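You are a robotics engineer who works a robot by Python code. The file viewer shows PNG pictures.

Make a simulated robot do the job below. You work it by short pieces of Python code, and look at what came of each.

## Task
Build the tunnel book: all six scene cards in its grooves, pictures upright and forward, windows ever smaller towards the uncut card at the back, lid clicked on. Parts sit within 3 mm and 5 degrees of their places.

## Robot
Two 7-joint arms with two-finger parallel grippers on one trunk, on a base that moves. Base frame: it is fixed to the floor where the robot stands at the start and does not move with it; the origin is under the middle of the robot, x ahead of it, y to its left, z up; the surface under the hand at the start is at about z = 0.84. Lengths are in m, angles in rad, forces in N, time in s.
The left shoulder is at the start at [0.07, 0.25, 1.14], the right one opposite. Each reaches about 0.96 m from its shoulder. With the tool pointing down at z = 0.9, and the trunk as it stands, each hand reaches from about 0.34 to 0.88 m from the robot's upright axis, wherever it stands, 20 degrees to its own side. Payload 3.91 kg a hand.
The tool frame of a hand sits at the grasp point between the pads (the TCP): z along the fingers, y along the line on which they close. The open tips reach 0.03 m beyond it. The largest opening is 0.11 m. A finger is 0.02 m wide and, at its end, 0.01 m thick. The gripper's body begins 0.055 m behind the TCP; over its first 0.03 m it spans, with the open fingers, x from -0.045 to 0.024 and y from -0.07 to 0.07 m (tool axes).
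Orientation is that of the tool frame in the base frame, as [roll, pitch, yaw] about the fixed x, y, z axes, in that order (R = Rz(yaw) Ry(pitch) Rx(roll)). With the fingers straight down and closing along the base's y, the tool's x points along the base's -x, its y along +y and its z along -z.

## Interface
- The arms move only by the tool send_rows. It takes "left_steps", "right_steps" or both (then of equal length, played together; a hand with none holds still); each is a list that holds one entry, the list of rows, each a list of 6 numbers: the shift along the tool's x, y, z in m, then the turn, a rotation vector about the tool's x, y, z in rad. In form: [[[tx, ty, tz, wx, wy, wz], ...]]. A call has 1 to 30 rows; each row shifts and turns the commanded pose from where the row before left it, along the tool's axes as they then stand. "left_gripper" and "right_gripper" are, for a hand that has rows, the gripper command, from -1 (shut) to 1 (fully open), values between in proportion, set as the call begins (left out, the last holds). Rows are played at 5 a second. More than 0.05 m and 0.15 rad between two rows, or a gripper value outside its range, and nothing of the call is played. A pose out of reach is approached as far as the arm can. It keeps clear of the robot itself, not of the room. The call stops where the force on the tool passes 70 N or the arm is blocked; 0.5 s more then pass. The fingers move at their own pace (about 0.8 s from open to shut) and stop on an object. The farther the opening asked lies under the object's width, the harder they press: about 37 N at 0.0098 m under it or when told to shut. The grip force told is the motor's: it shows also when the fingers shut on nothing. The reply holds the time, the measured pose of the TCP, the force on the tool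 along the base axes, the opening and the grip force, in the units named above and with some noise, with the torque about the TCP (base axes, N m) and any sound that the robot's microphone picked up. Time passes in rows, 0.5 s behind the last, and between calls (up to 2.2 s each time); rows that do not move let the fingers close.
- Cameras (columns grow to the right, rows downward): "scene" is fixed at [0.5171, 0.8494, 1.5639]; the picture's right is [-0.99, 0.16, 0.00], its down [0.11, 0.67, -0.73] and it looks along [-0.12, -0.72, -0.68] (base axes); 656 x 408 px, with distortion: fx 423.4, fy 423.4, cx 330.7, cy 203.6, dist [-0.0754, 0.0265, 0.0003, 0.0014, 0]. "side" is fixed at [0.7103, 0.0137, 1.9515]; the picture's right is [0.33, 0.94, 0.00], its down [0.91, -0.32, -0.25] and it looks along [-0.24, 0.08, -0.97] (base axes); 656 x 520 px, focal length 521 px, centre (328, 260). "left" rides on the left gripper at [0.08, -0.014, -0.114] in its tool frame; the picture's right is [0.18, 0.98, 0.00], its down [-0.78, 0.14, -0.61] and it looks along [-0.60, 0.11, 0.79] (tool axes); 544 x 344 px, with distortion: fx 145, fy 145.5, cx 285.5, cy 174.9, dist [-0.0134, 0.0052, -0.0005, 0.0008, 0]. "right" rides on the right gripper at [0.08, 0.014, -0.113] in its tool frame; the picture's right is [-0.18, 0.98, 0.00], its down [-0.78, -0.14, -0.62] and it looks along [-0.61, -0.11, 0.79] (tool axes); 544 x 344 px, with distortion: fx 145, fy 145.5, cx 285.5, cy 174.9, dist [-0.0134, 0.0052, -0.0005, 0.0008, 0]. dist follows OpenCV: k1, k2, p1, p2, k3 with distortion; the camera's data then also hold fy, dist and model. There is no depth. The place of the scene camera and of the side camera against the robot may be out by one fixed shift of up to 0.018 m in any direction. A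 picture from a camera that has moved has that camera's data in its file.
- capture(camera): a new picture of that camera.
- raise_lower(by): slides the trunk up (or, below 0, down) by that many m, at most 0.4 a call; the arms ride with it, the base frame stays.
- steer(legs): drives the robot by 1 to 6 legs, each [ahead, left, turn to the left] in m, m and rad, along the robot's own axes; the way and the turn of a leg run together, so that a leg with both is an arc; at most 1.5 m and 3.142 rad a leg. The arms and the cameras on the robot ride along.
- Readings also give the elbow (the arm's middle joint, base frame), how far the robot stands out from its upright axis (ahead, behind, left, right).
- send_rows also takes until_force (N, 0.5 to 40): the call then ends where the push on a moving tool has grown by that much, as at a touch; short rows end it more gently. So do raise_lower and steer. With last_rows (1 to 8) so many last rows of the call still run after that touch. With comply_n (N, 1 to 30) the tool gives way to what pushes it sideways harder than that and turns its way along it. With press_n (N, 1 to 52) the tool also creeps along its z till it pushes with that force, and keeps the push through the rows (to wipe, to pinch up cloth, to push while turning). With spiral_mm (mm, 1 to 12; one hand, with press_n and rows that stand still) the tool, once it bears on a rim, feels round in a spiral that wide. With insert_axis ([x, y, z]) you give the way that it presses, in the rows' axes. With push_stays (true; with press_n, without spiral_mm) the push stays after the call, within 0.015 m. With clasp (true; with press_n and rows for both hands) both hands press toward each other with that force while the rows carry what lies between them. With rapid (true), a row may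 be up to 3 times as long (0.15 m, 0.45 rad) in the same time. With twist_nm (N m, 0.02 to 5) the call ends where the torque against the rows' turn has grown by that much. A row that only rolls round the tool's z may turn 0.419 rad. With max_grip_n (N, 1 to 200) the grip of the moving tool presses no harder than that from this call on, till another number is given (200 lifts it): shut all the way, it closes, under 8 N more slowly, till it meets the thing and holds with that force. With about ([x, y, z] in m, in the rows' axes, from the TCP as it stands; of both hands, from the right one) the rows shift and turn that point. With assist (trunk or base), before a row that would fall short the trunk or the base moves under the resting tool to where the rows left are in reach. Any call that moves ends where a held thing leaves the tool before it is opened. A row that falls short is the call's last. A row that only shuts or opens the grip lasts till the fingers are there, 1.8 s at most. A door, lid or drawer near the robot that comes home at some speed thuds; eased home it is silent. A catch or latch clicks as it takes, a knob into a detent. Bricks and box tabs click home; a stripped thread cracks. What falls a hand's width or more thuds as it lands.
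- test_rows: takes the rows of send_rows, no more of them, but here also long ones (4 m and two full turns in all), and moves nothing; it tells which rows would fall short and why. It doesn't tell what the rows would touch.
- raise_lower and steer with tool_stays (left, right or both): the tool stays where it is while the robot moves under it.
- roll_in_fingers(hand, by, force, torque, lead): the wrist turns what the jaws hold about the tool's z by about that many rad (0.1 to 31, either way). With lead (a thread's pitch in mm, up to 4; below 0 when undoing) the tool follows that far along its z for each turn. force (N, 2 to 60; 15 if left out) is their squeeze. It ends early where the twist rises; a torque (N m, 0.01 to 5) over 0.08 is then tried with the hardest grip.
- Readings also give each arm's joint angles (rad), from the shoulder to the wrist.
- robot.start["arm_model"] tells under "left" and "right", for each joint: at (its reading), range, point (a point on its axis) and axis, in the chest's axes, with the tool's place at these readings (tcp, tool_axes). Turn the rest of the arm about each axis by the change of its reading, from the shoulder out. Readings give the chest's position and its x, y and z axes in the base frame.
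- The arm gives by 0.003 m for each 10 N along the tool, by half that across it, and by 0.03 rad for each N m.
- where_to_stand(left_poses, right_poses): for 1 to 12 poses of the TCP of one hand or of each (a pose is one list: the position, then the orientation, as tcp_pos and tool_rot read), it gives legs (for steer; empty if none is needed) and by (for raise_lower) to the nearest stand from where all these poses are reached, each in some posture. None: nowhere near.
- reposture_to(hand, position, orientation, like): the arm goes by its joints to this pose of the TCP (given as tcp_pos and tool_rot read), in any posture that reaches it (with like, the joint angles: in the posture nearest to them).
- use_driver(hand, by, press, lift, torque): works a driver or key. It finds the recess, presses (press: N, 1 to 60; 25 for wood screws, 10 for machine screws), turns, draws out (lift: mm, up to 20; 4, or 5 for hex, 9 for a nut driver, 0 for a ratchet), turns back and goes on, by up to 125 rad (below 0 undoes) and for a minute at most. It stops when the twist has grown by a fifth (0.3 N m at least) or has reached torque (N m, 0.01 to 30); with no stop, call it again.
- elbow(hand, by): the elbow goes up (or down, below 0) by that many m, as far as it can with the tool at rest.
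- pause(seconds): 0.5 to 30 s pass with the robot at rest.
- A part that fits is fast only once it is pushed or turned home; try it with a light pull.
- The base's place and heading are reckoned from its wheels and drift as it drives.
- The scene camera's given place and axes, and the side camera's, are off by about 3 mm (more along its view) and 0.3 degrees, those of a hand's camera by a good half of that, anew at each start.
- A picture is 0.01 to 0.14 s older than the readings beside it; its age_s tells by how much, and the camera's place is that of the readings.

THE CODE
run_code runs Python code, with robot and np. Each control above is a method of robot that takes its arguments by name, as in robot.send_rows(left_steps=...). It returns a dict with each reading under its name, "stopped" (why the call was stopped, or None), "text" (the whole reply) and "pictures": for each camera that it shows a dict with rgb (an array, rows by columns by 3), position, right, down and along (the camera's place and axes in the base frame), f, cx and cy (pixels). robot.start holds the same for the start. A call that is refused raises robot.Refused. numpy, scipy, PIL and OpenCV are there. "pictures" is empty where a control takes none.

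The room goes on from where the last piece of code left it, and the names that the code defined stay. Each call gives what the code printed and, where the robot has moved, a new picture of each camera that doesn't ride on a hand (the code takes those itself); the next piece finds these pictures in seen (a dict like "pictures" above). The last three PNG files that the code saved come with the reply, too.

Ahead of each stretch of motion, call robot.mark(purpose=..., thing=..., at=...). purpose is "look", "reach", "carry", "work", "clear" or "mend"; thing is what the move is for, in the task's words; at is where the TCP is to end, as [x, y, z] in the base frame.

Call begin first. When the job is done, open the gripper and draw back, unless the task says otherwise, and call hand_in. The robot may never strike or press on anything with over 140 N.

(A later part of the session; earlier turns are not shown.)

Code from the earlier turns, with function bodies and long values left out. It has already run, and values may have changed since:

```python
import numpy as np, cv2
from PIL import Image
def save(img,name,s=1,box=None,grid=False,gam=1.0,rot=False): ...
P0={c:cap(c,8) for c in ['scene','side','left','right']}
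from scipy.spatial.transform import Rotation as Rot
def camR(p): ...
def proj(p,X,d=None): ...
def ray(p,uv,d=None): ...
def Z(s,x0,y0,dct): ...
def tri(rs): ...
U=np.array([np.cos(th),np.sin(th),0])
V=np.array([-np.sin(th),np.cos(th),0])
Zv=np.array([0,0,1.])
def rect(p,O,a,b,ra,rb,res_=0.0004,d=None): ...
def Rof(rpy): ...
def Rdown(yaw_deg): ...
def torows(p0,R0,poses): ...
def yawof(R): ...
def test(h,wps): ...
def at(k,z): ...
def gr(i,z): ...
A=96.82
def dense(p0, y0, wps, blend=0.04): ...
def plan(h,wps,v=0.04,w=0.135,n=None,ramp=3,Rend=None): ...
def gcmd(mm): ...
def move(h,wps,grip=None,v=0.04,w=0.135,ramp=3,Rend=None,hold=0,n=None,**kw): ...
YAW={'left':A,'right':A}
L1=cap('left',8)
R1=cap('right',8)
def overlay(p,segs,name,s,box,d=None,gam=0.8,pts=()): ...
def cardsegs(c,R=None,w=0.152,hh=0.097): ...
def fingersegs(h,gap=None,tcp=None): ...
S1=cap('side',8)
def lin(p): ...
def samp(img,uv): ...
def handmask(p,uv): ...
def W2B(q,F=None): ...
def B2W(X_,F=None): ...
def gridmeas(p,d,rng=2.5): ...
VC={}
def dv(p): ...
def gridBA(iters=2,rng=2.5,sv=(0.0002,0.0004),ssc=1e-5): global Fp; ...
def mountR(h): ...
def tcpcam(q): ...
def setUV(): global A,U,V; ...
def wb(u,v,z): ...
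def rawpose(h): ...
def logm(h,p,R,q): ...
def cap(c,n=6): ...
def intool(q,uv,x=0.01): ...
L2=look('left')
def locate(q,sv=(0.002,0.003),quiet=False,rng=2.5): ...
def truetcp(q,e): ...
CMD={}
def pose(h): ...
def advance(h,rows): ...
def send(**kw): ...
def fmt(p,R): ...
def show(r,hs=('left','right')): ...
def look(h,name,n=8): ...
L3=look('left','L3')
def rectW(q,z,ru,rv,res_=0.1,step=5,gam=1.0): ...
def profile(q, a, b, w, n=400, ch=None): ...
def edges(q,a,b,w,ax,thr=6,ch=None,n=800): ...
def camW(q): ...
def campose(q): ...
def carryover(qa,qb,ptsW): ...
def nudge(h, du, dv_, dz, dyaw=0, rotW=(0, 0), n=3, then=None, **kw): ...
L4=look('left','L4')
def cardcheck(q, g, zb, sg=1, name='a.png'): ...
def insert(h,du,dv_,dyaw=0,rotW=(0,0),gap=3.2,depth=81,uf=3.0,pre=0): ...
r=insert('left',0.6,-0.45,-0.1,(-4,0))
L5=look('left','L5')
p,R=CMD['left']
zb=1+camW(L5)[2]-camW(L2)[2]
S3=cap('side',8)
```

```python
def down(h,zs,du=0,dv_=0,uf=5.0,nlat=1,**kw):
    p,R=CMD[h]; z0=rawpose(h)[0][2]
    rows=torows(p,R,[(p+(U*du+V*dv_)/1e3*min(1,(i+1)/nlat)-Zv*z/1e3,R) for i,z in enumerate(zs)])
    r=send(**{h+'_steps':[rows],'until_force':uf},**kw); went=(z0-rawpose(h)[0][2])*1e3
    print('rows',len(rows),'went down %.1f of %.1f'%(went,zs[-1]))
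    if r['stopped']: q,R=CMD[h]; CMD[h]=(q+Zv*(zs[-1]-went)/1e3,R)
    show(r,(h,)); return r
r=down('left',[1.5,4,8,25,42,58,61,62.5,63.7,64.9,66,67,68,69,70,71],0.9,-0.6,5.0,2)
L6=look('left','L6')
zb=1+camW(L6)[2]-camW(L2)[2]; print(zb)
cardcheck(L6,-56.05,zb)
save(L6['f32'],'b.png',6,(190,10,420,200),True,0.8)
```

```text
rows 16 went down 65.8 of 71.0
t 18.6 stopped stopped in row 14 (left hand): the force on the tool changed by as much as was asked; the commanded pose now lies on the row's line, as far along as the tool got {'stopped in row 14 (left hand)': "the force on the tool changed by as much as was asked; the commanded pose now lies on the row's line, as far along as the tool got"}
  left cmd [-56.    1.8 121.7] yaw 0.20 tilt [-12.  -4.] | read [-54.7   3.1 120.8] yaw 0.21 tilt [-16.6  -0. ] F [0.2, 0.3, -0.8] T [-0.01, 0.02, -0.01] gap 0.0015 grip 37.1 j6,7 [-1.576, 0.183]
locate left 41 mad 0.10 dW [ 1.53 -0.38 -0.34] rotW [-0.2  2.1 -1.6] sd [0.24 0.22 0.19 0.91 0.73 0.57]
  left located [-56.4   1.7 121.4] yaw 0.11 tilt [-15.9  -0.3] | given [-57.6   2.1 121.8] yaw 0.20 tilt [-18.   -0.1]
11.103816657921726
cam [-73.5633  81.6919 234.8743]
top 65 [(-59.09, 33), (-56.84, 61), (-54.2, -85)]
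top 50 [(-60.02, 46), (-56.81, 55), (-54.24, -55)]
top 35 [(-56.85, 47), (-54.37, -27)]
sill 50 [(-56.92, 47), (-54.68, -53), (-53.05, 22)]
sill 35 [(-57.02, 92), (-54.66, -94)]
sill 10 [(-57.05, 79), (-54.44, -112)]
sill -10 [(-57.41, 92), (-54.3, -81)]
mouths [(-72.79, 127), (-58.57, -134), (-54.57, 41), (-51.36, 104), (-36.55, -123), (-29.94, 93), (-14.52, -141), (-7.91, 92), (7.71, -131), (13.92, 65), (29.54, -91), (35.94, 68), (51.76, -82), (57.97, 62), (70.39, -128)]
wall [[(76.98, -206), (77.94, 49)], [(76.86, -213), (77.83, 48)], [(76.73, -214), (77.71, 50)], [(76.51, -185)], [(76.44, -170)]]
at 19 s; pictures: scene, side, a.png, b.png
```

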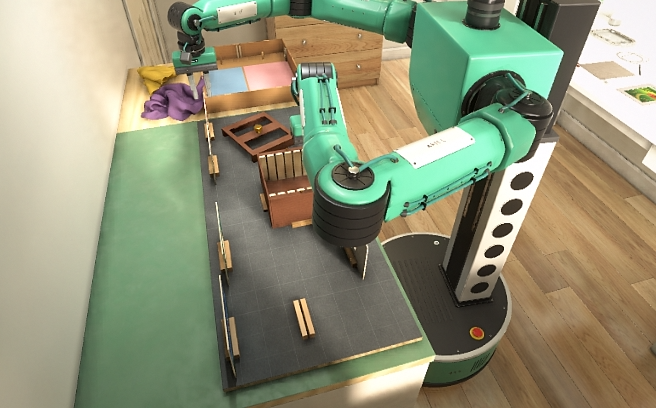

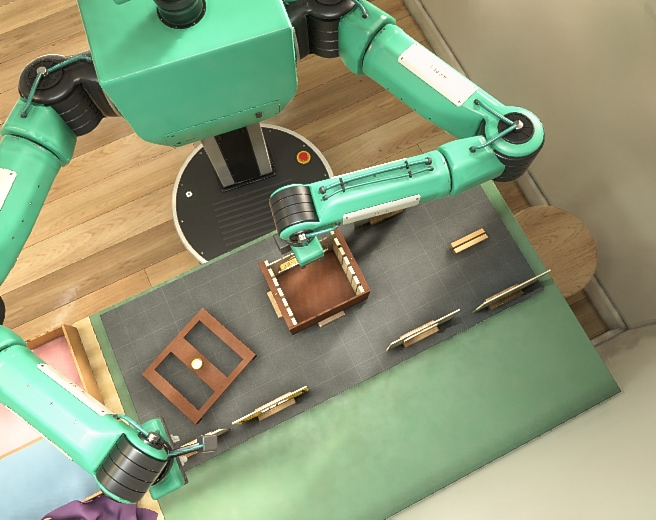

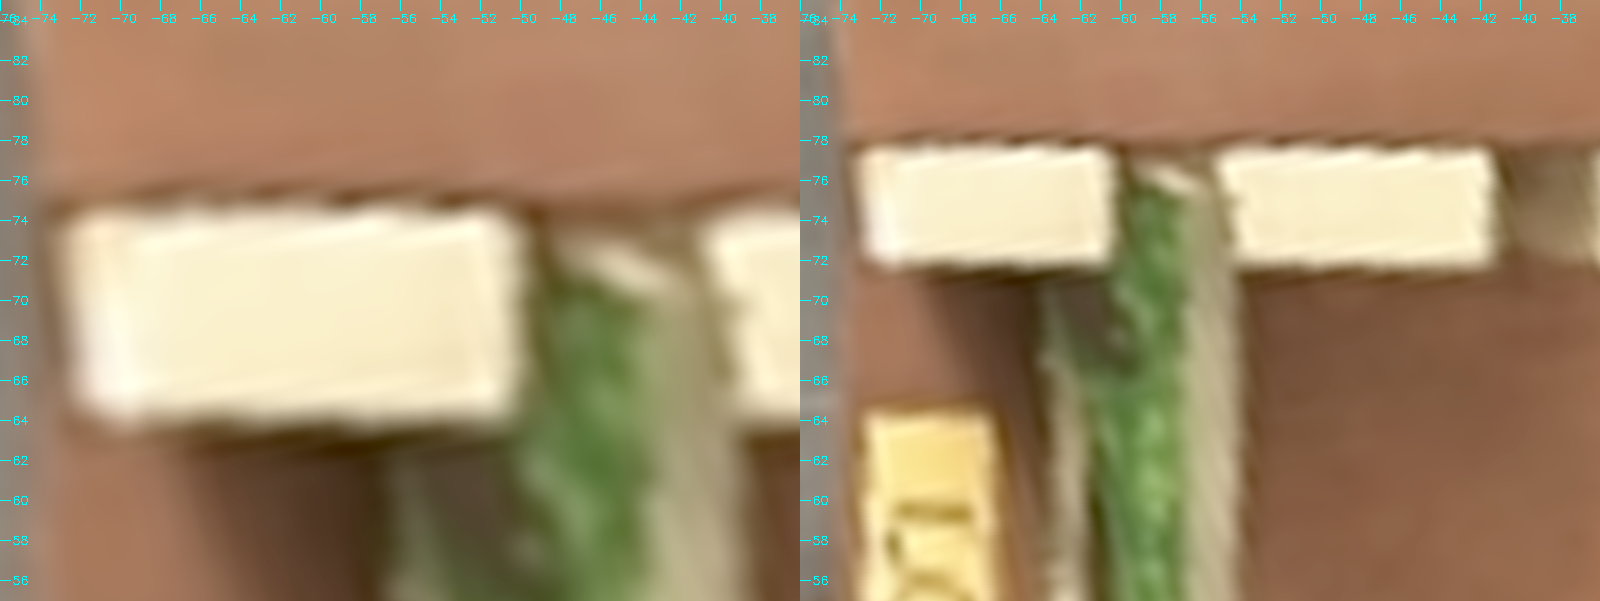

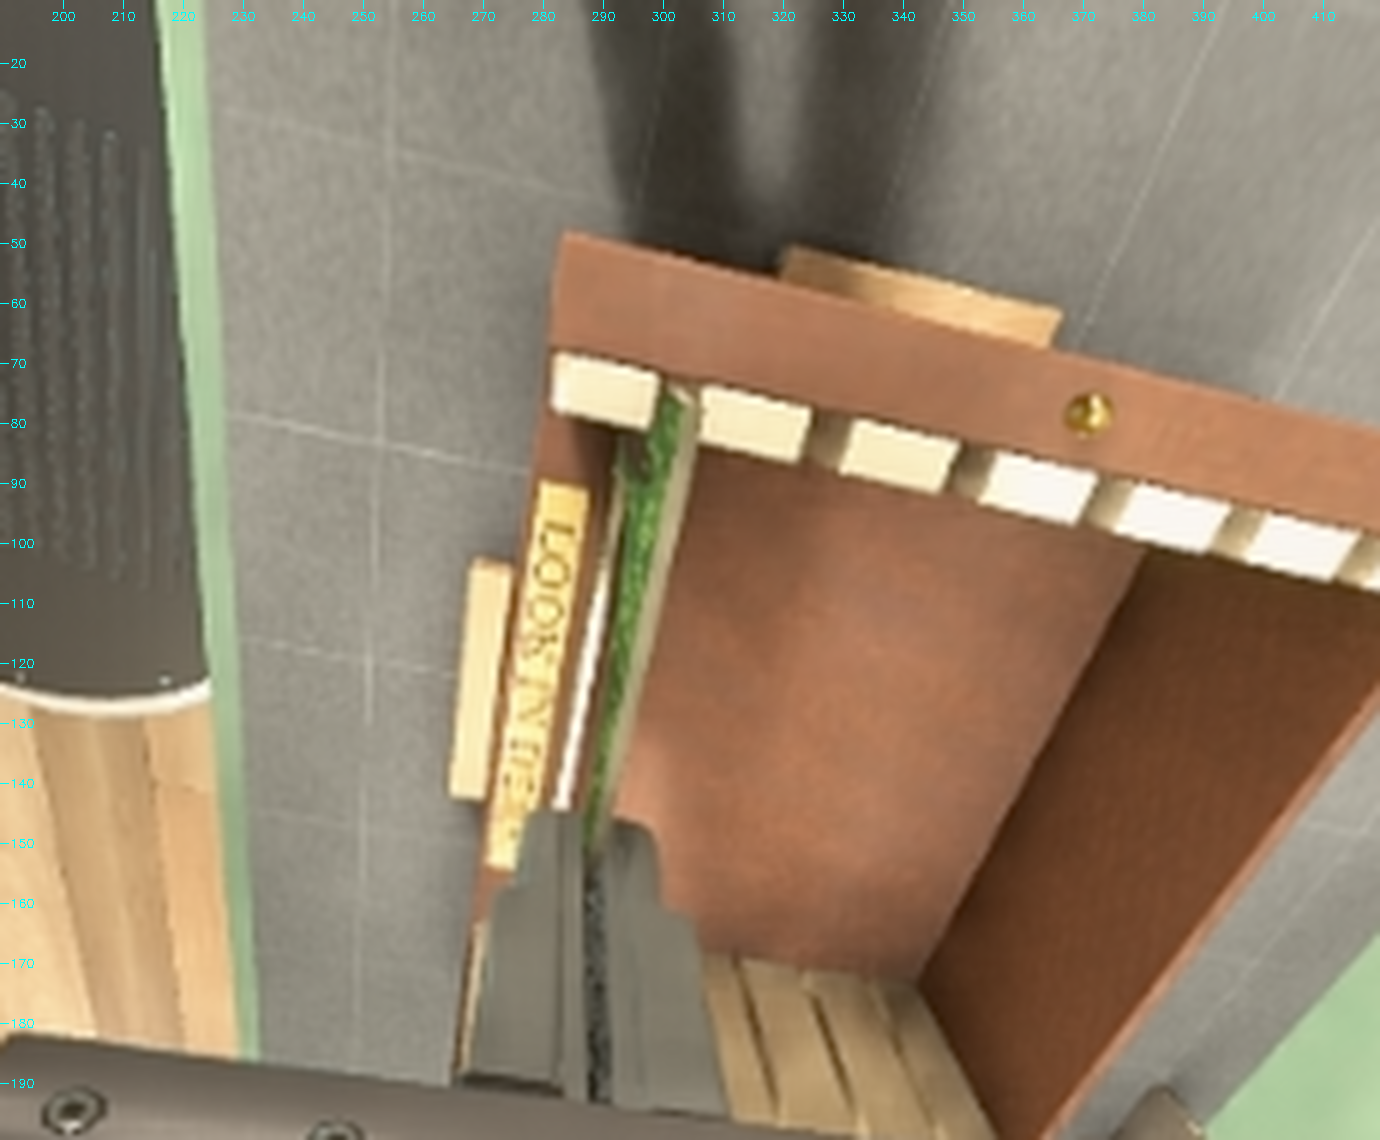

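```python
def resync(h,q):
    CMD[h]=truetcp(q,VC[id(q)])
def W(h): return B2W(CMD[h][0])[0]*1e3
def release_to(h,wps,gap,**kw):
    p=W(h)
    r=send(**{h+'_steps':[[[0.]*6]],h+'_gripper':gcmd(gap)}); print('gap',r[h+'_finger_gap'],'F',r[h+'_ft_force'])
    return p
robot.mark(purpose='clear',thing='green scene card',at=wb(-56,2,122).tolist())
p=release_to('left',None,24)
robot.mark(purpose='reach',thing='teal scene card (third window)',at=wb(189,150,154).tolist())
r=move('left',[(wb(p[0],p[1],148),A,0.001),(wb(p[0],p[1],190),A,0.04),(wb(189,150,185),A,0.03),(wb(189,150,154),A)])
L7=look('left','L7')
save(L7['f32'],'a.png',3,None,True,0.8)
S3=cap('side',8); save(S3['f32'],'b.png',9,(245,215,385,345),True,0.8)
gridBA(1,sv=(0.0011,0.0015)); setUV()
```

```text
gap 0.0236 F [0.4, -0.4, 0.4]
t 23.0 stopped None {}
  left cmd [189. 150. 154.] yaw 0.00 tilt [0. 0.] | read [190.7 150.3 156.2] yaw -0.42 tilt [-9.6 -1. ] F [0.0, 0.0, -0.8] T [-0.02, 0.01, -0.02] gap 0.0236 grip 0.2 j6,7 [-1.669, -0.635]
locate left 60 mad 0.11 dW [-0.49 -0.77 -0.62] rotW [-0.5 -1.3  0.9] sd [0.27 0.32 0.25 1.13 0.87 0.71]
  left located [188.7 149.7 156.5] yaw -0.33 tilt [-9.3 -0.9] | given [189.  150.5 157. ] yaw -0.38 tilt [-7.9 -0.4]
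S0 177 mad 0.09 [0.]
C0 139 mad 0.12 [0.]
L0 132 mad 0.17 [-0.99 -0.13 -0.41  0.4   0.57  1.25]
R0 116 mad 0.12 [ 0.19  0.03  0.69  0.87 -0.48 -0.12]
S1 245 mad 0.10 [0.]
C1 125 mad 0.11 [0.]
L1 76 mad 0.12 [ 0.3  -0.51 -1.48 -0.74 -0.28  0.  ]
R1 51 mad 0.08 [-0.69 -0.35 -1.3  -0.56  0.96  0.19]
L2 73 mad 0.13 [ 0.03  0.38  0.33 -0.19 -0.36 -0.72]
L3 62 mad 0.13 [-0.49 -0.26  0.63  0.78  0.99 -0.74]
S2 227 mad 0.09 [0.]
L4 60 mad 0.16 [ 0.35  0.07 -0.5   0.27 -0.91  0.74]
L5 55 mad 0.17 [-0.92  0.14  1.27  0.04 -0.75 -0.08]
L6 42 mad 0.09 [ 1.3   0.13  0.11  0.05 -1.78  0.19]
L7 60 mad 0.12 [-0.46  0.07  0.41 -0.65  1.41 -0.11]
side [ 7.33  1.12 -3.76  1.43  0.28 -0.54] [0.96 1.18 0.93 0.88 0.63 1.22]
scene [ -0.68   6.9  -10.73  -0.3   -1.87   0.2 ] [1.26 0.93 0.84 0.47 1.09 0.96]
left [-1.05 -0.15  0.42 -0.22 -4.45  2.12] [0.66 0.76 0.84 0.79 1.   1.13]
right [-0.6  -0.39 -0.72  1.23  1.92  0.27] [0.76 0.84 0.87 1.36 1.35 1.39]
F [0.4844 0.0714 0.1193 0.8526 1.    ] 6.83801530562887 [0.6288 0.6229 1.2549 0.9449 0.01  ] cost 413.9027471770119
at 23 s; pictures: scene, side, a.png, b.png
```

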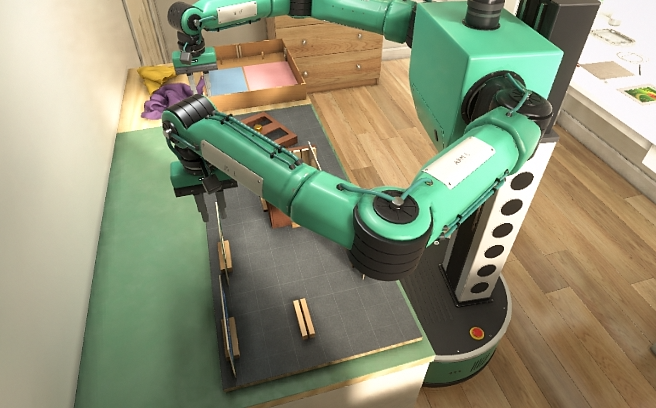

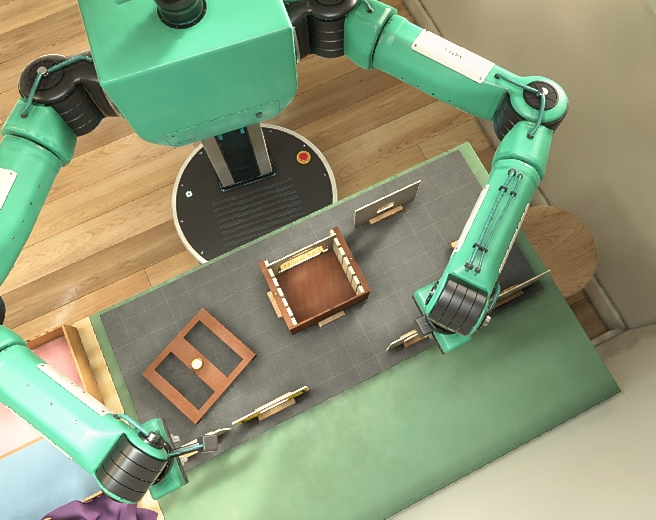

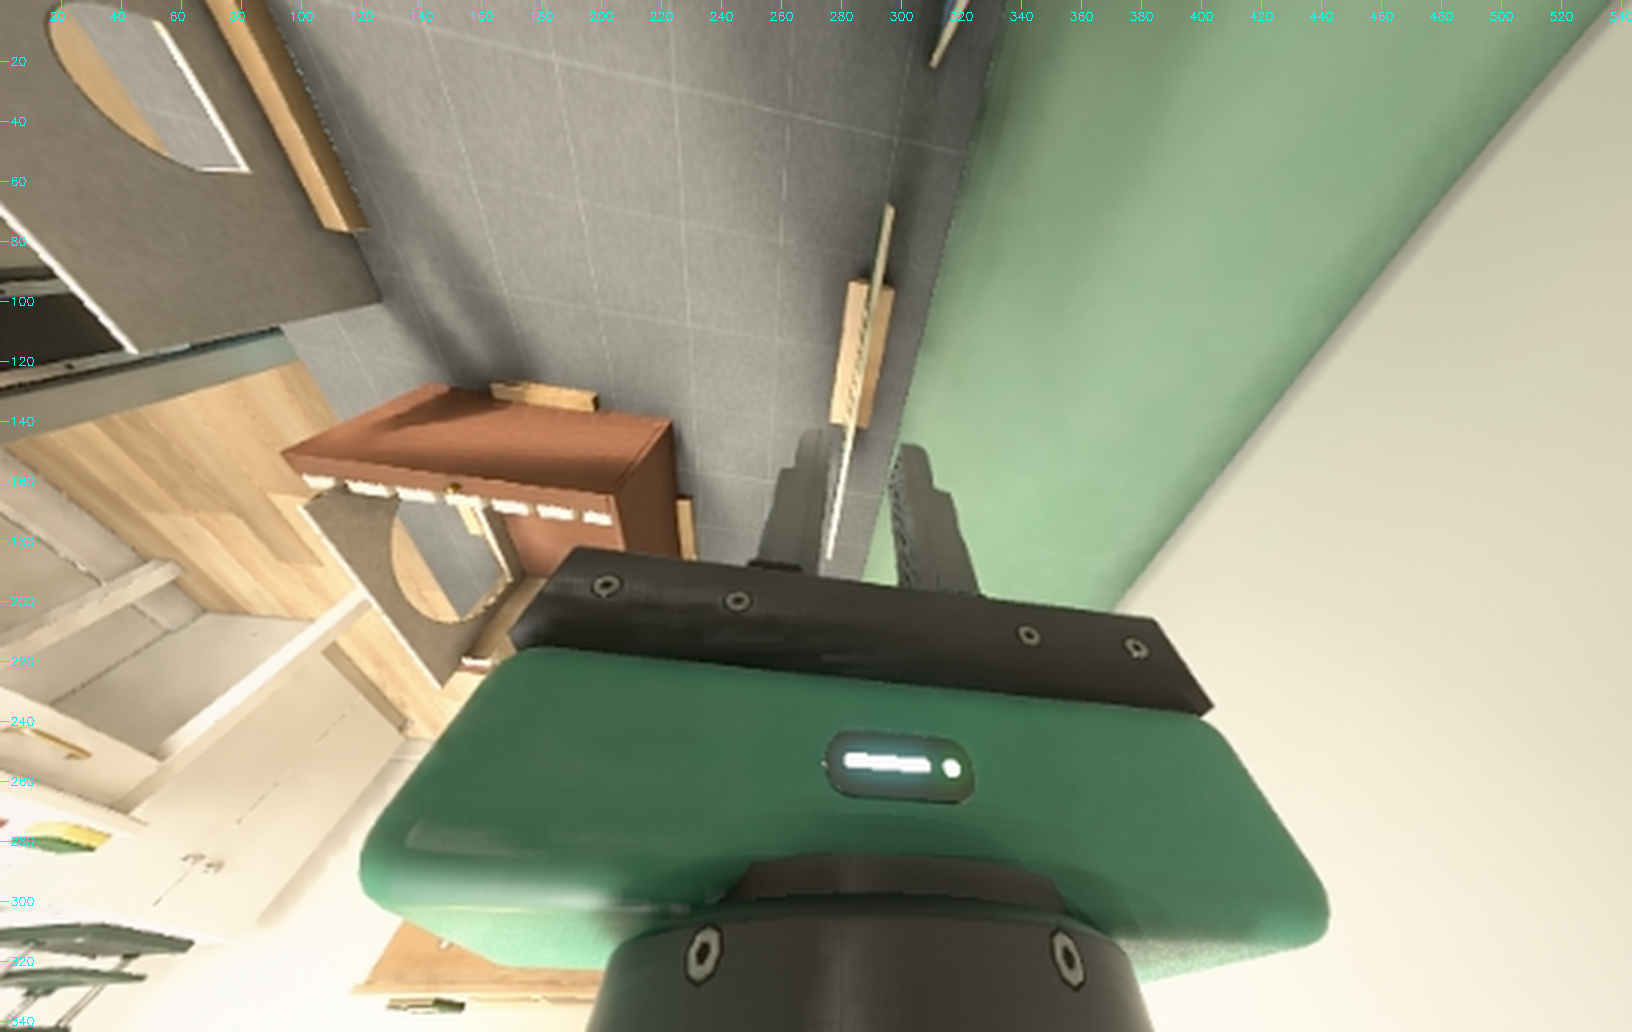

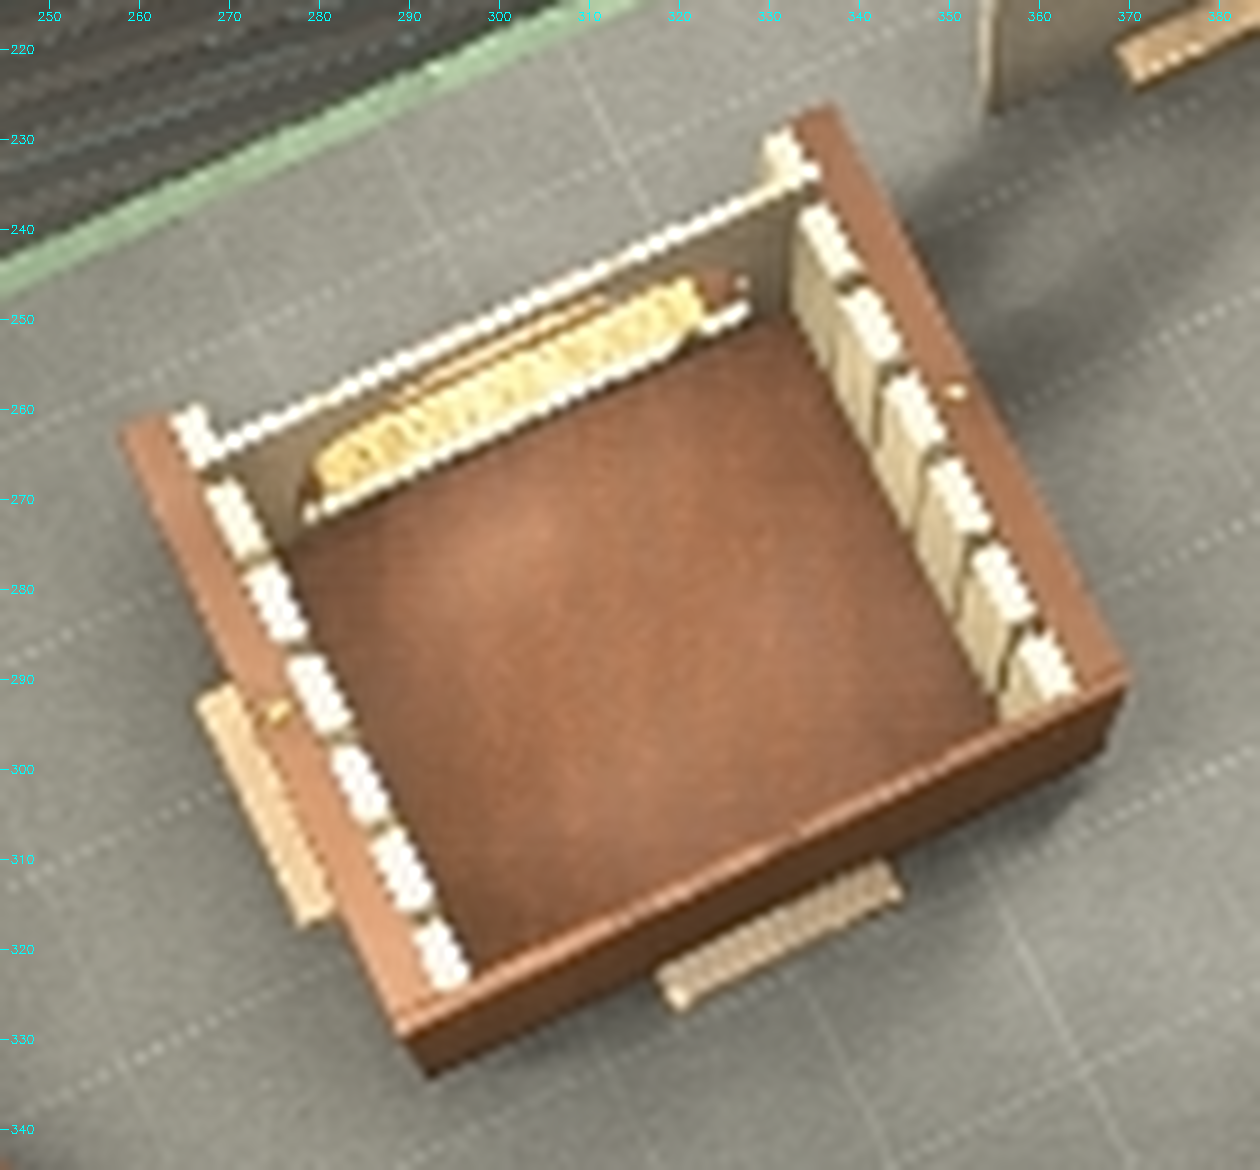

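```python
R2=look('right','R2')
print(intool(L1,list(Z(9,240,58,dict(a=(168,880),b=(700,960),c=(213,878),d=(640,945),e=(280,762),f=(580,808))).values())))
print(intool(R1,list(Z(9,235,58,dict(a=(1033-855,957),b=(1565-855,874),c=(1085-855,940),d=(1521-855,872),e=(1150-855,810),f=(1450-855,757))).values())))
def standcheck(q,u,v,sg=1):
    print('cam',camW(q))
    print('top',[edges(q,(u-9,v+sg*t,99),(u+3,v+sg*t,99),(0,4,0),0,25,2) for t in(65,50,0,-50)])
    print('end',edges(q,(u-3.8,v+sg*70,99),(u-3.8,v+sg*82,99),(.5,0,0),1,20,2))
standcheck(R2,190,-355); standcheck(L7,190,150)
for k,(u,v) in dict(G=(60,345),T=(190,150),Y=(190,-180),R=(190,-355),N=(-80,210),B=(200,350)).items():
    for q in (P0['side'],S1):
        print(k,[e for e in edges(q,(u-18,v,12),(u+18,v,12),(0,20,0),0,10,0)],edges(q,(u+7,v-50,12),(u+7,v+50,12),(1,0,0),1,12,0))
ims=[rectW(P0['side'],25,(170,210),(-420,-290),0.15),rectW(R2,25,(170,210),(-420,-290),0.15),rectW(L7,25,(170,210),(85,215),0.15),rectW(S3,35,(-76,-36),(-65,65),0.15)]
Image.fromarray(np.hstack(ims)).save('a.png')
```

```text
locate right 51 mad 0.08 dW [-0.76  1.06  1.47] rotW [-1.7 -1.1 -0. ] sd [0.24 0.35 0.32 0.86 0.9  0.7 ]
  right located [ 186.4 -357.   155.1] yaw -0.00 tilt [-2.2 -3.7] | given [ 187.  -357.9  153.5] yaw -0.00 tilt [-1.1 -2. ]
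[[ 10.  -27.3  -0.6]
 [ 10.   27.9  -0.5]
 [ 10.  -23.    1. ]
 [ 10.   21.6   0.6]
 [ 10.  -18.5  29.2]
 [ 10.   18.2  29.9]]
[[ 10.  -28.9   2.4]
 [ 10.   27.4   2.5]
 [ 10.  -23.4   4.1]
 [ 10.   23.1   4.2]
 [ 10.  -19.   32.2]
 [ 10.   18.3  33.1]]
cam [ 199.6695 -275.7412  268.1297]
top [[(184.57, 90), (187.49, -116)], [(184.6, 103), (187.41, -110), (191.44, 74)], [(184.66, 92), (187.32, -89), (189.49, 28), (192.01, 56)], [(187.25, -26), (191.14, 53)]]
end [(-279.2, -108)]
cam [173.0813 229.7096 269.9205]
top [[(184.57, 74), (187.23, -66)], [(183.03, -63), (184.78, 61), (187.17, -36), (192.46, -36)], [(185.12, 35), (187.43, -85)], [(184.57, 65), (187.56, -74)]]
end [(226.11, -86)]
G [(43.53, -77), (47.81, 68), (55.34, -15), (57.77, 31), (60.2, -49), (62.73, 39), (72.23, -67)] [(300.88, 19), (305.64, 62), (386.36, -62)]
G [(43.49, -71), (47.81, 67), (55.34, -15), (57.77, 32), (60.2, -50), (62.73, 39), (72.23, -67)] [(300.88, 18), (305.64, 61), (386.36, -61)]
T [(177.59, 55), (181.78, 12), (184.35, -70), (187.05, 69), (190.47, -73), (193.13, 32), (202.28, -45)] [(110.01, 30), (131.29, 12), (190.36, -44)]
T [(177.72, 52), (181.64, 12), (184.3, -69), (187.0, 68), (190.43, -71), (193.13, 31), (202.28, -47)] [(110.01, 29), (190.36, -45)]
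Y [(175.24, -11), (177.99, 65), (184.44, -50), (187.0, 54), (190.25, -75), (192.59, 39), (196.2, 10), (202.14, -50)] [(-220.24, 48), (-191.83, 13), (-168.05, -13), (-147.77, 12), (-144.64, -12), (-139.76, -62)]
Y [(175.29, -12), (177.95, 59), (184.48, -45), (186.96, 47), (190.25, -74), (192.59, 38), (196.11, 11), (202.14, -52)] [(-220.24, 49), (-192.2, 12), (-156.78, 12), (-147.77, 13), (-139.76, -57)]
R [(177.86, 68), (180.34, -11), (184.35, -42), (186.55, 38), (190.38, -45), (192.59, 47), (202.23, -78), (205.07, 10)] [(-395.74, 88), (-315.14, -62)]
R [(177.81, 50), (181.91, -23), (189.8, -12), (193.27, -17), (196.38, 17), (199.3, 19), (202.46, -44)] [(-402.12, 24), (-396.49, -20), (-392.11, -21), (-389.11, 90), (-386.85, -19), (-369.21, -21), (-363.45, -33), (-357.32, -17), (-354.19, 16), (-352.18, -12), (-342.8, 16), (-338.79, 46), (-336.41, -26), (-308.38, -35)]
N [(-92.73, 13), (-88.27, 33), (-84.71, -60), (-78.4, 40), (-68.13, -51)] [(170.76, 44), (251.36, -44)]
N [(-92.68, 13), (-88.18, 33), (-84.84, -62), (-78.4, 40), (-68.13, -51)] [(170.76, 43), (251.36, -43)]
B [(188.26, 40), (192.68, 49), (195.83, -77), (206.42, 12), (213.09, -17)] [(305.76, 12), (390.61, -24)]
B [(188.26, 41), (192.68, 48), (195.83, -77), (206.47, 11), (213.09, -18)] [(305.76, 15), (390.61, -24)]
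at 23 s; pictures: a.png
```

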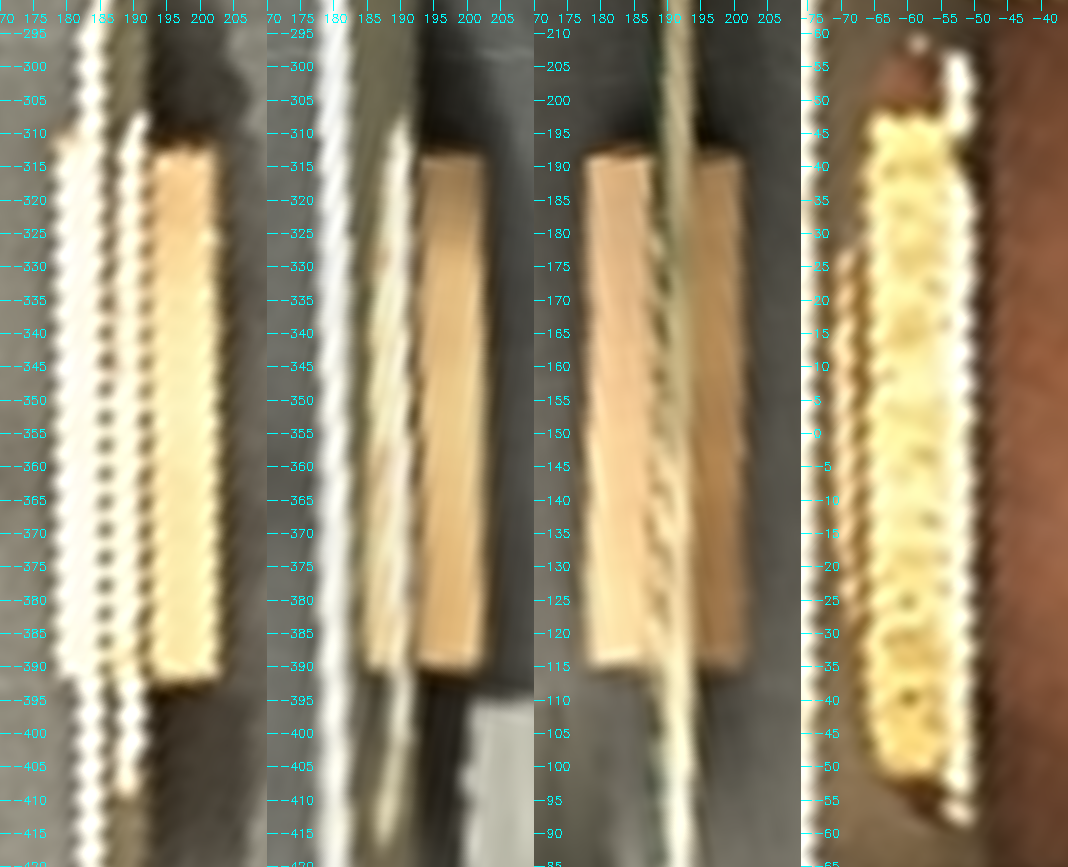

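```python
GU=[-56.05+22.02*i for i in range(6)]
def grasp(h,u,v,z,name,thing,yaw=None):
    yaw=YAW[h] if yaw is None else yaw
    robot.mark(purpose='reach',thing=thing,at=wb(u,v,z).tolist())
    move(h,[(wb(u,v,138),yaw,0.01),(wb(u,v,z),yaw)],v=0.015,ramp=2)
    r=send(**{h+'_steps':[[[0.]*6]],h+'_gripper':-1}); show(r,(h,))
    return look(h,name)
def nearedge(q,u,v,sg=1,side=1):
    # side=+1: the camera is in front of the card, so the outline is the rear rim of its near edge
    print('cam',camW(q))
    print('near',[(z,edges(q,(u+side*.8,v+sg*72,z),(u+side*.8,v+sg*81,z),(0,0,4),1,25,1)) for z in(10,30,50,70,88)])
    print('top',[edges(q,(u-4,v+sg*t,99.5),(u+4,v+sg*t,99.5),(0,4,0),0,25,2) for t in(65,50,35)])
resync('right',R2); YAW['right']=A
R3=grasp('right',190.3,-355,111.5,'R3','red scene card (second window)')
nearedge(R3,190,-355,1,-1)
overlay(R3,[],'a.png',7,(230,40,350,200));
```

```text
t 24.4 stopped None {}
  right cmd [ 190.3 -355.   111.5] yaw -0.00 tilt [0. 0.] | read [ 190.9 -353.2  111.2] yaw -0.01 tilt [-0.6 -2. ] F [-0.4, 0.5, 0.6] T [0.04, 0.04, 0.01] gap 0.0263 grip 0.0 j6,7 [1.59, -1.03]
t 25.0 stopped None {'left_mean force': [-0.18, -0.09, 0.14], 'right_mean force': [-0.41, -0.2, -0.19]}
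  right cmd [ 190.3 -355.   111.5] yaw -0.00 tilt [0. 0.] | read [ 191.2 -352.9  111.2] yaw -0.01 tilt [ 0.6 -2. ] F [0.2, -0.5, -0.5] T [-0.01, 0.01, 0.01] gap 0.0015 grip 36.9 j6,7 [1.592, -1.03]
locate right 44 mad 0.10 dW [-0.67  1.16 -0.03] rotW [-1.7 -1.7  1.7] sd [0.18 0.3  0.28 0.84 0.81 0.63]
  right located [ 190.8 -354.5  111. ] yaw 0.04 tilt [ 0.1 -4.2] | given [ 191.1 -355.4  111. ] yaw -0.05 tilt [ 1.7 -2.5]
cam [ 204.2828 -273.1682  224.0302]
near [(10, [(-280.6, 99), (-279.02, -75)]), (30, [(-280.48, 109), (-279.0, -129)]), (50, [(-280.65, 108), (-279.09, -93)]), (70, [(-280.43, 72), (-279.19, -115)]), (88, [(-279.07, -129)])]
top [[(189.19, 145), (191.9, -148)], [(189.02, 139), (191.91, -131)], [(188.93, 115), (192.09, -122), (193.75, 77)]]
at 25 s; pictures: scene, side, a.png
```

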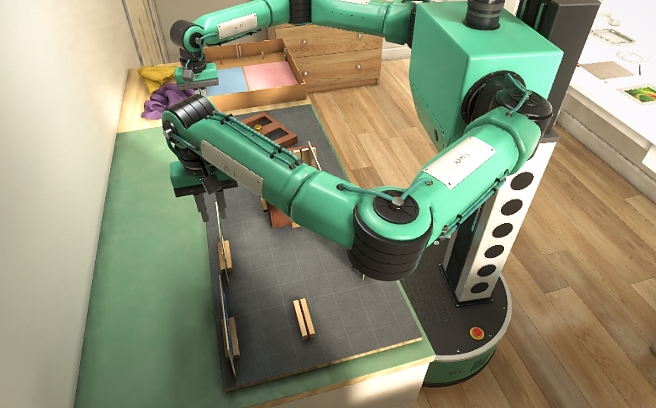

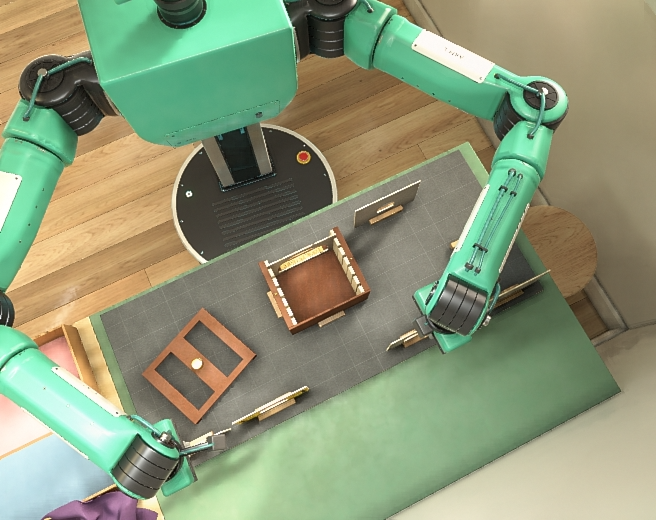

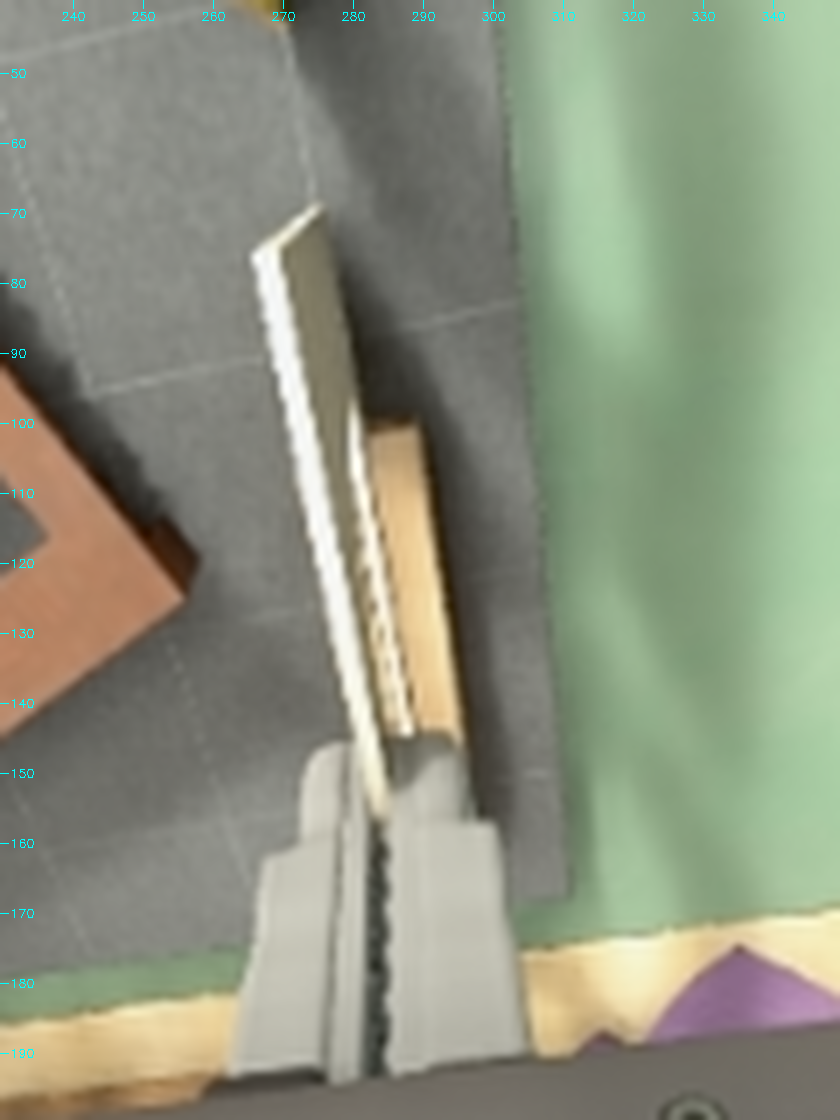

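```python
def carry(h,u,v,z,yaw,thing,zc=234,**kw):
    p=W(h); y0=YAW[h]
    robot.mark(purpose='carry',thing=thing,at=wb(u,v,z-84).tolist())
    return move(h,[(wb(p[0],p[1],p[2]+25),y0,0.001),(wb(p[0],p[1],zc),y0,0.07),(wb(u,v,zc),yaw,0.02),(wb(u,v,z),yaw)],ramp=4,**kw)
def hovercheck(q,q0,u0,vend0,g,sg=1,name='a.png'):
    zb=1+camW(q)[2]-camW(q0)[2]; print('card bottom z %.1f'%zb)
    cardcheck(q,g,zb,sg,name)
    print('carried over (near bottom, near top, far bottom):\n',np.round(carryover(q0,q,[(u0,vend0,1),(u0,vend0,99.5),(u0,vend0-np.sign(camW(q0)[1]-B2W(truetcp(q0,VC[id(q0)])[0])[0][1]*1e3)*151.8,1)]),2))
r=carry('right',GU[1]-0.2,-0.1,206,A,'red scene card into groove two')
R4=look('right','R4')
hovercheck(R4,R3,190.3,-279.3,GU[1])
save(R4['f32'],'b.png',6,(170,10,400,200),True,0.8)
```

```text
t 29.2 stopped None {}
  right cmd [-34.2  -0.1 206. ] yaw -0.00 tilt [-0. -0.] | read [-35.9   3.1 207.5] yaw -0.01 tilt [-0.6 -4. ] F [0.3, -0.2, -0.5] T [0.0, 0.01, -0.01] gap 0.0015 grip 36.9 j6,7 [1.632, -0.028]
locate right 55 mad 0.15 dW [-0.86 -0.9   0.13] rotW [-0.4  0.7  0.4] sd [0.39 0.34 0.24 1.11 0.85 0.71]
  right located [-36.7   0.6 207.9] yaw -0.04 tilt [ 0.9 -3.8] | given [-35.8   1.5 207.7] yaw -0.06 tilt [ 0.2 -3.4]
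card bottom z 97.9
cam [-23.0021  81.8581 320.8888]
top 65 [(-35.54, -146)]
top 50 [(-35.53, -128), (-33.13, -20), (-31.84, 40), (-30.27, -50)]
top 35 [(-35.5, -109), (-33.39, -54), (-32.08, 128), (-30.6, -90)]
sill 50 [(-33.87, -30)]
sill 35 [(-34.33, -32)]
sill 10 [(-37.67, 71), (-35.37, -47)]
sill -10 [(-37.89, 51), (-35.12, -44)]
mouths [(-56.77, -51), (-30.54, 45), (-14.52, -49), (-8.31, 70), (7.71, -72), (13.52, 96), (29.74, -82), (35.74, 72), (51.76, -66), (57.77, 64), (70.59, -131), (72.19, 49), (75.59, 45)]
wall [[(76.51, -82)], [(76.56, -68)], [(76.46, -94)], [(76.23, -122)], [(76.08, -116)]]
carried over (near bottom, near top, far bottom):
 [[-37.22  75.87  97.87]
 [-37.12  75.82 196.37]
 [-37.46 -75.93  97.79]]
at 29 s; pictures: scene, side, a.png, b.png
```

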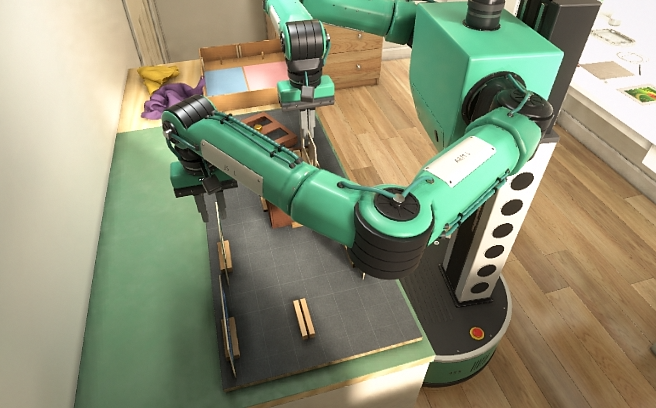

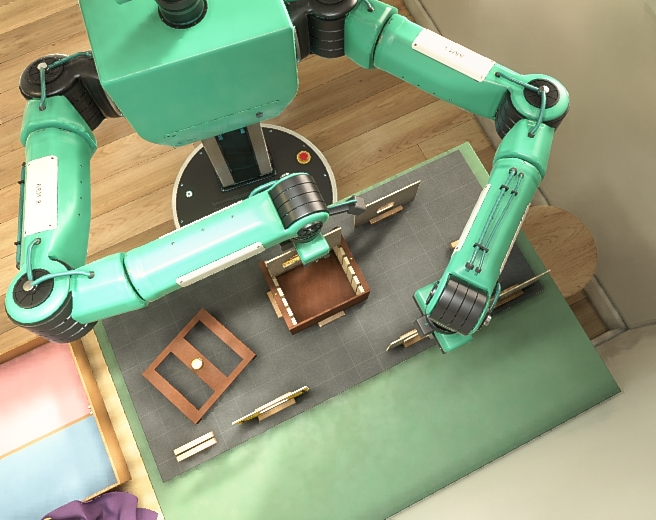

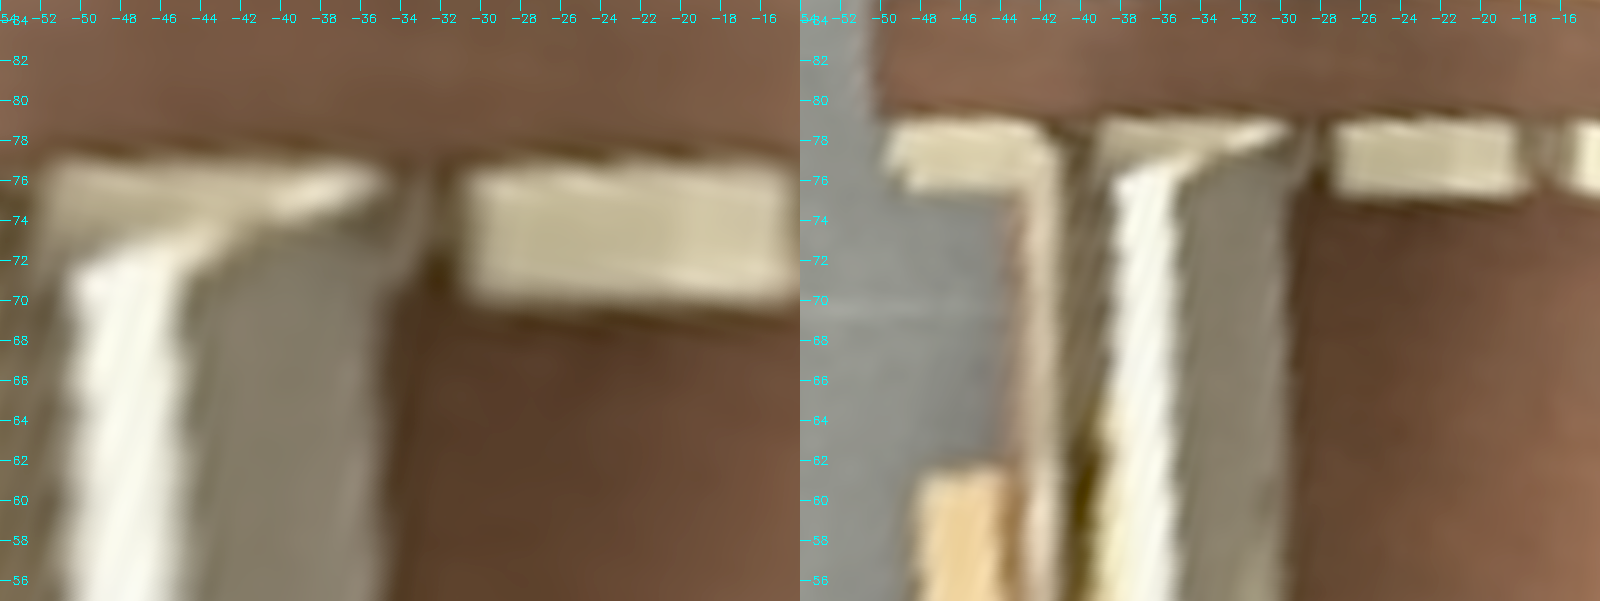

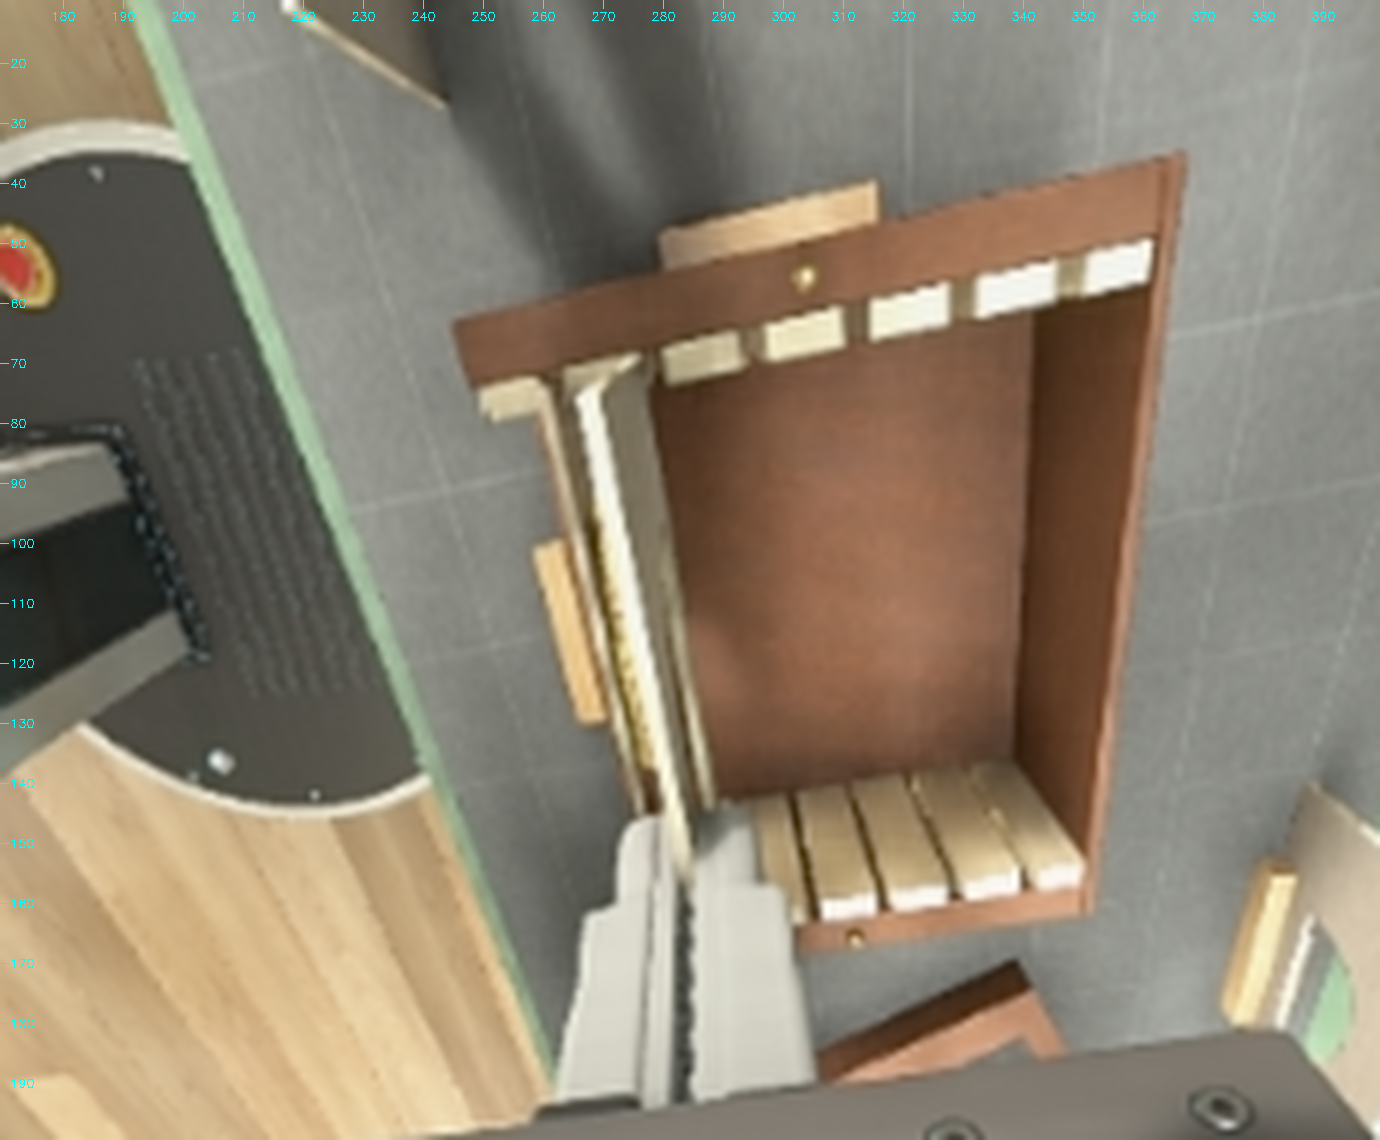

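```python
def insert(h,du,dv_,zb,dyaw=0,rotW=(0,0),uf=5.0,floor=10.0):
    p,R=CMD[h]; w=U*rotW[0]/1e3+V*rotW[1]/1e3+Zv*np.radians(dyaw); R2=Rot.from_rotvec(w).as_matrix()@R
    p2=p+(U*du+V*dv_)/1e3; gap=zb-91; end=zb-floor
    zs=[max(gap-3,0)*0.4,max(gap-3,0)+0.2]
    while zs[-1]<gap+2: zs.append(zs[-1]+1.4)
    zs+=[zs[-1]+2.5,zs[-1]+6]
    zs+=list(np.linspace(zs[-1],end-8,4)[1:]); zs+=[end-5,end-3]
    while zs[-1]<end+3.5: zs.append(zs[-1]+1.2)
    rows=torows(p,R,[(p2-Zv*z/1e3,R2) for z in zs]); z0=rawpose(h)[0][2]
    r=send(**{h+'_steps':[rows],'until_force':uf}); went=(z0-rawpose(h)[0][2])*1e3
    print('rows',len(rows),'went down %.1f; floor expected at %.1f'%(went,end))
    if r['stopped']: q,R=CMD[h]; CMD[h]=(q+Zv*(zs[-1]-went)/1e3,R)
    r.pop([k for k in r if k.startswith('stopped in')][0],None) if r['stopped'] else None
    show(r,(h,)); return r
r=insert('right',3.1,-0.15,97.9)
R5=look('right','R5')
hovercheck(R5,R3,190.3,-279.3,GU[1])
save(R5['f32'],'b.png',6,(170,10,400,200),True,0.8)
```

```text
rows 19 went down 86.9; floor expected at 87.9
t 34.9 stopped stopped in row 16 (right hand): the force on the tool changed by as much as was asked; the commanded pose now lies on the row's line, as far along as the tool got {}
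  right cmd [-31.1  -0.2 119.1] yaw -0.00 tilt [-0. -0.] | read [-31.2   3.1 120.6] yaw -0.12 tilt [ 3.6 -1. ] F [-2.4, 0.3, -0.5] T [0.04, 0.11, -0.02] gap 0.0015 grip 37.3 j6,7 [1.536, -0.017]
locate right 35 mad 0.17 dW [-0.78 -0.12  0.63] rotW [-0.6  0.6 -2.3] sd [0.3  0.25 0.21 1.14 0.84 0.69]
  right located [-32.5   0.3 120.5] yaw -0.18 tilt [ 4.3 -2.7] | given [-31.5   0.4 119.9] yaw -0.05 tilt [ 3.7 -2.2]
card bottom z 10.6
cam [-18.2364  81.3696 233.5967]
top 65 [(-33.85, 121), (-31.26, -68)]
top 50 [(-33.92, 128), (-31.29, -70)]
top 35 [(-33.98, 81), (-31.34, -35)]
sill 50 [(-30.29, -25)]
sill 35 [(-30.53, -28)]
sill 10 [(-35.99, -21), (-33.89, 32), (-31.24, -34)]
sill -10 [(-34.1, 42), (-31.4, -56)]
mouths [(-59.17, -73), (-51.76, 79), (-33.14, -67), (-14.12, -38), (-12.92, -43), (-7.91, 74), (8.11, -84), (14.12, 112), (30.14, -128), (36.15, 117), (51.76, -117), (58.17, 83), (70.79, -170), (72.39, 58), (75.79, 55)]
wall [[(76.78, -174)], [(76.73, -157)], [(76.59, -94)], [(76.47, -207)], [(76.32, -194)]]
carried over (near bottom, near top, far bottom):
 [[-33.22  75.61  10.62]
 [-32.79  75.47 109.12]
 [-33.81 -76.19  10.41]]
at 35 s; pictures: scene, side, a.png, b.png
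```

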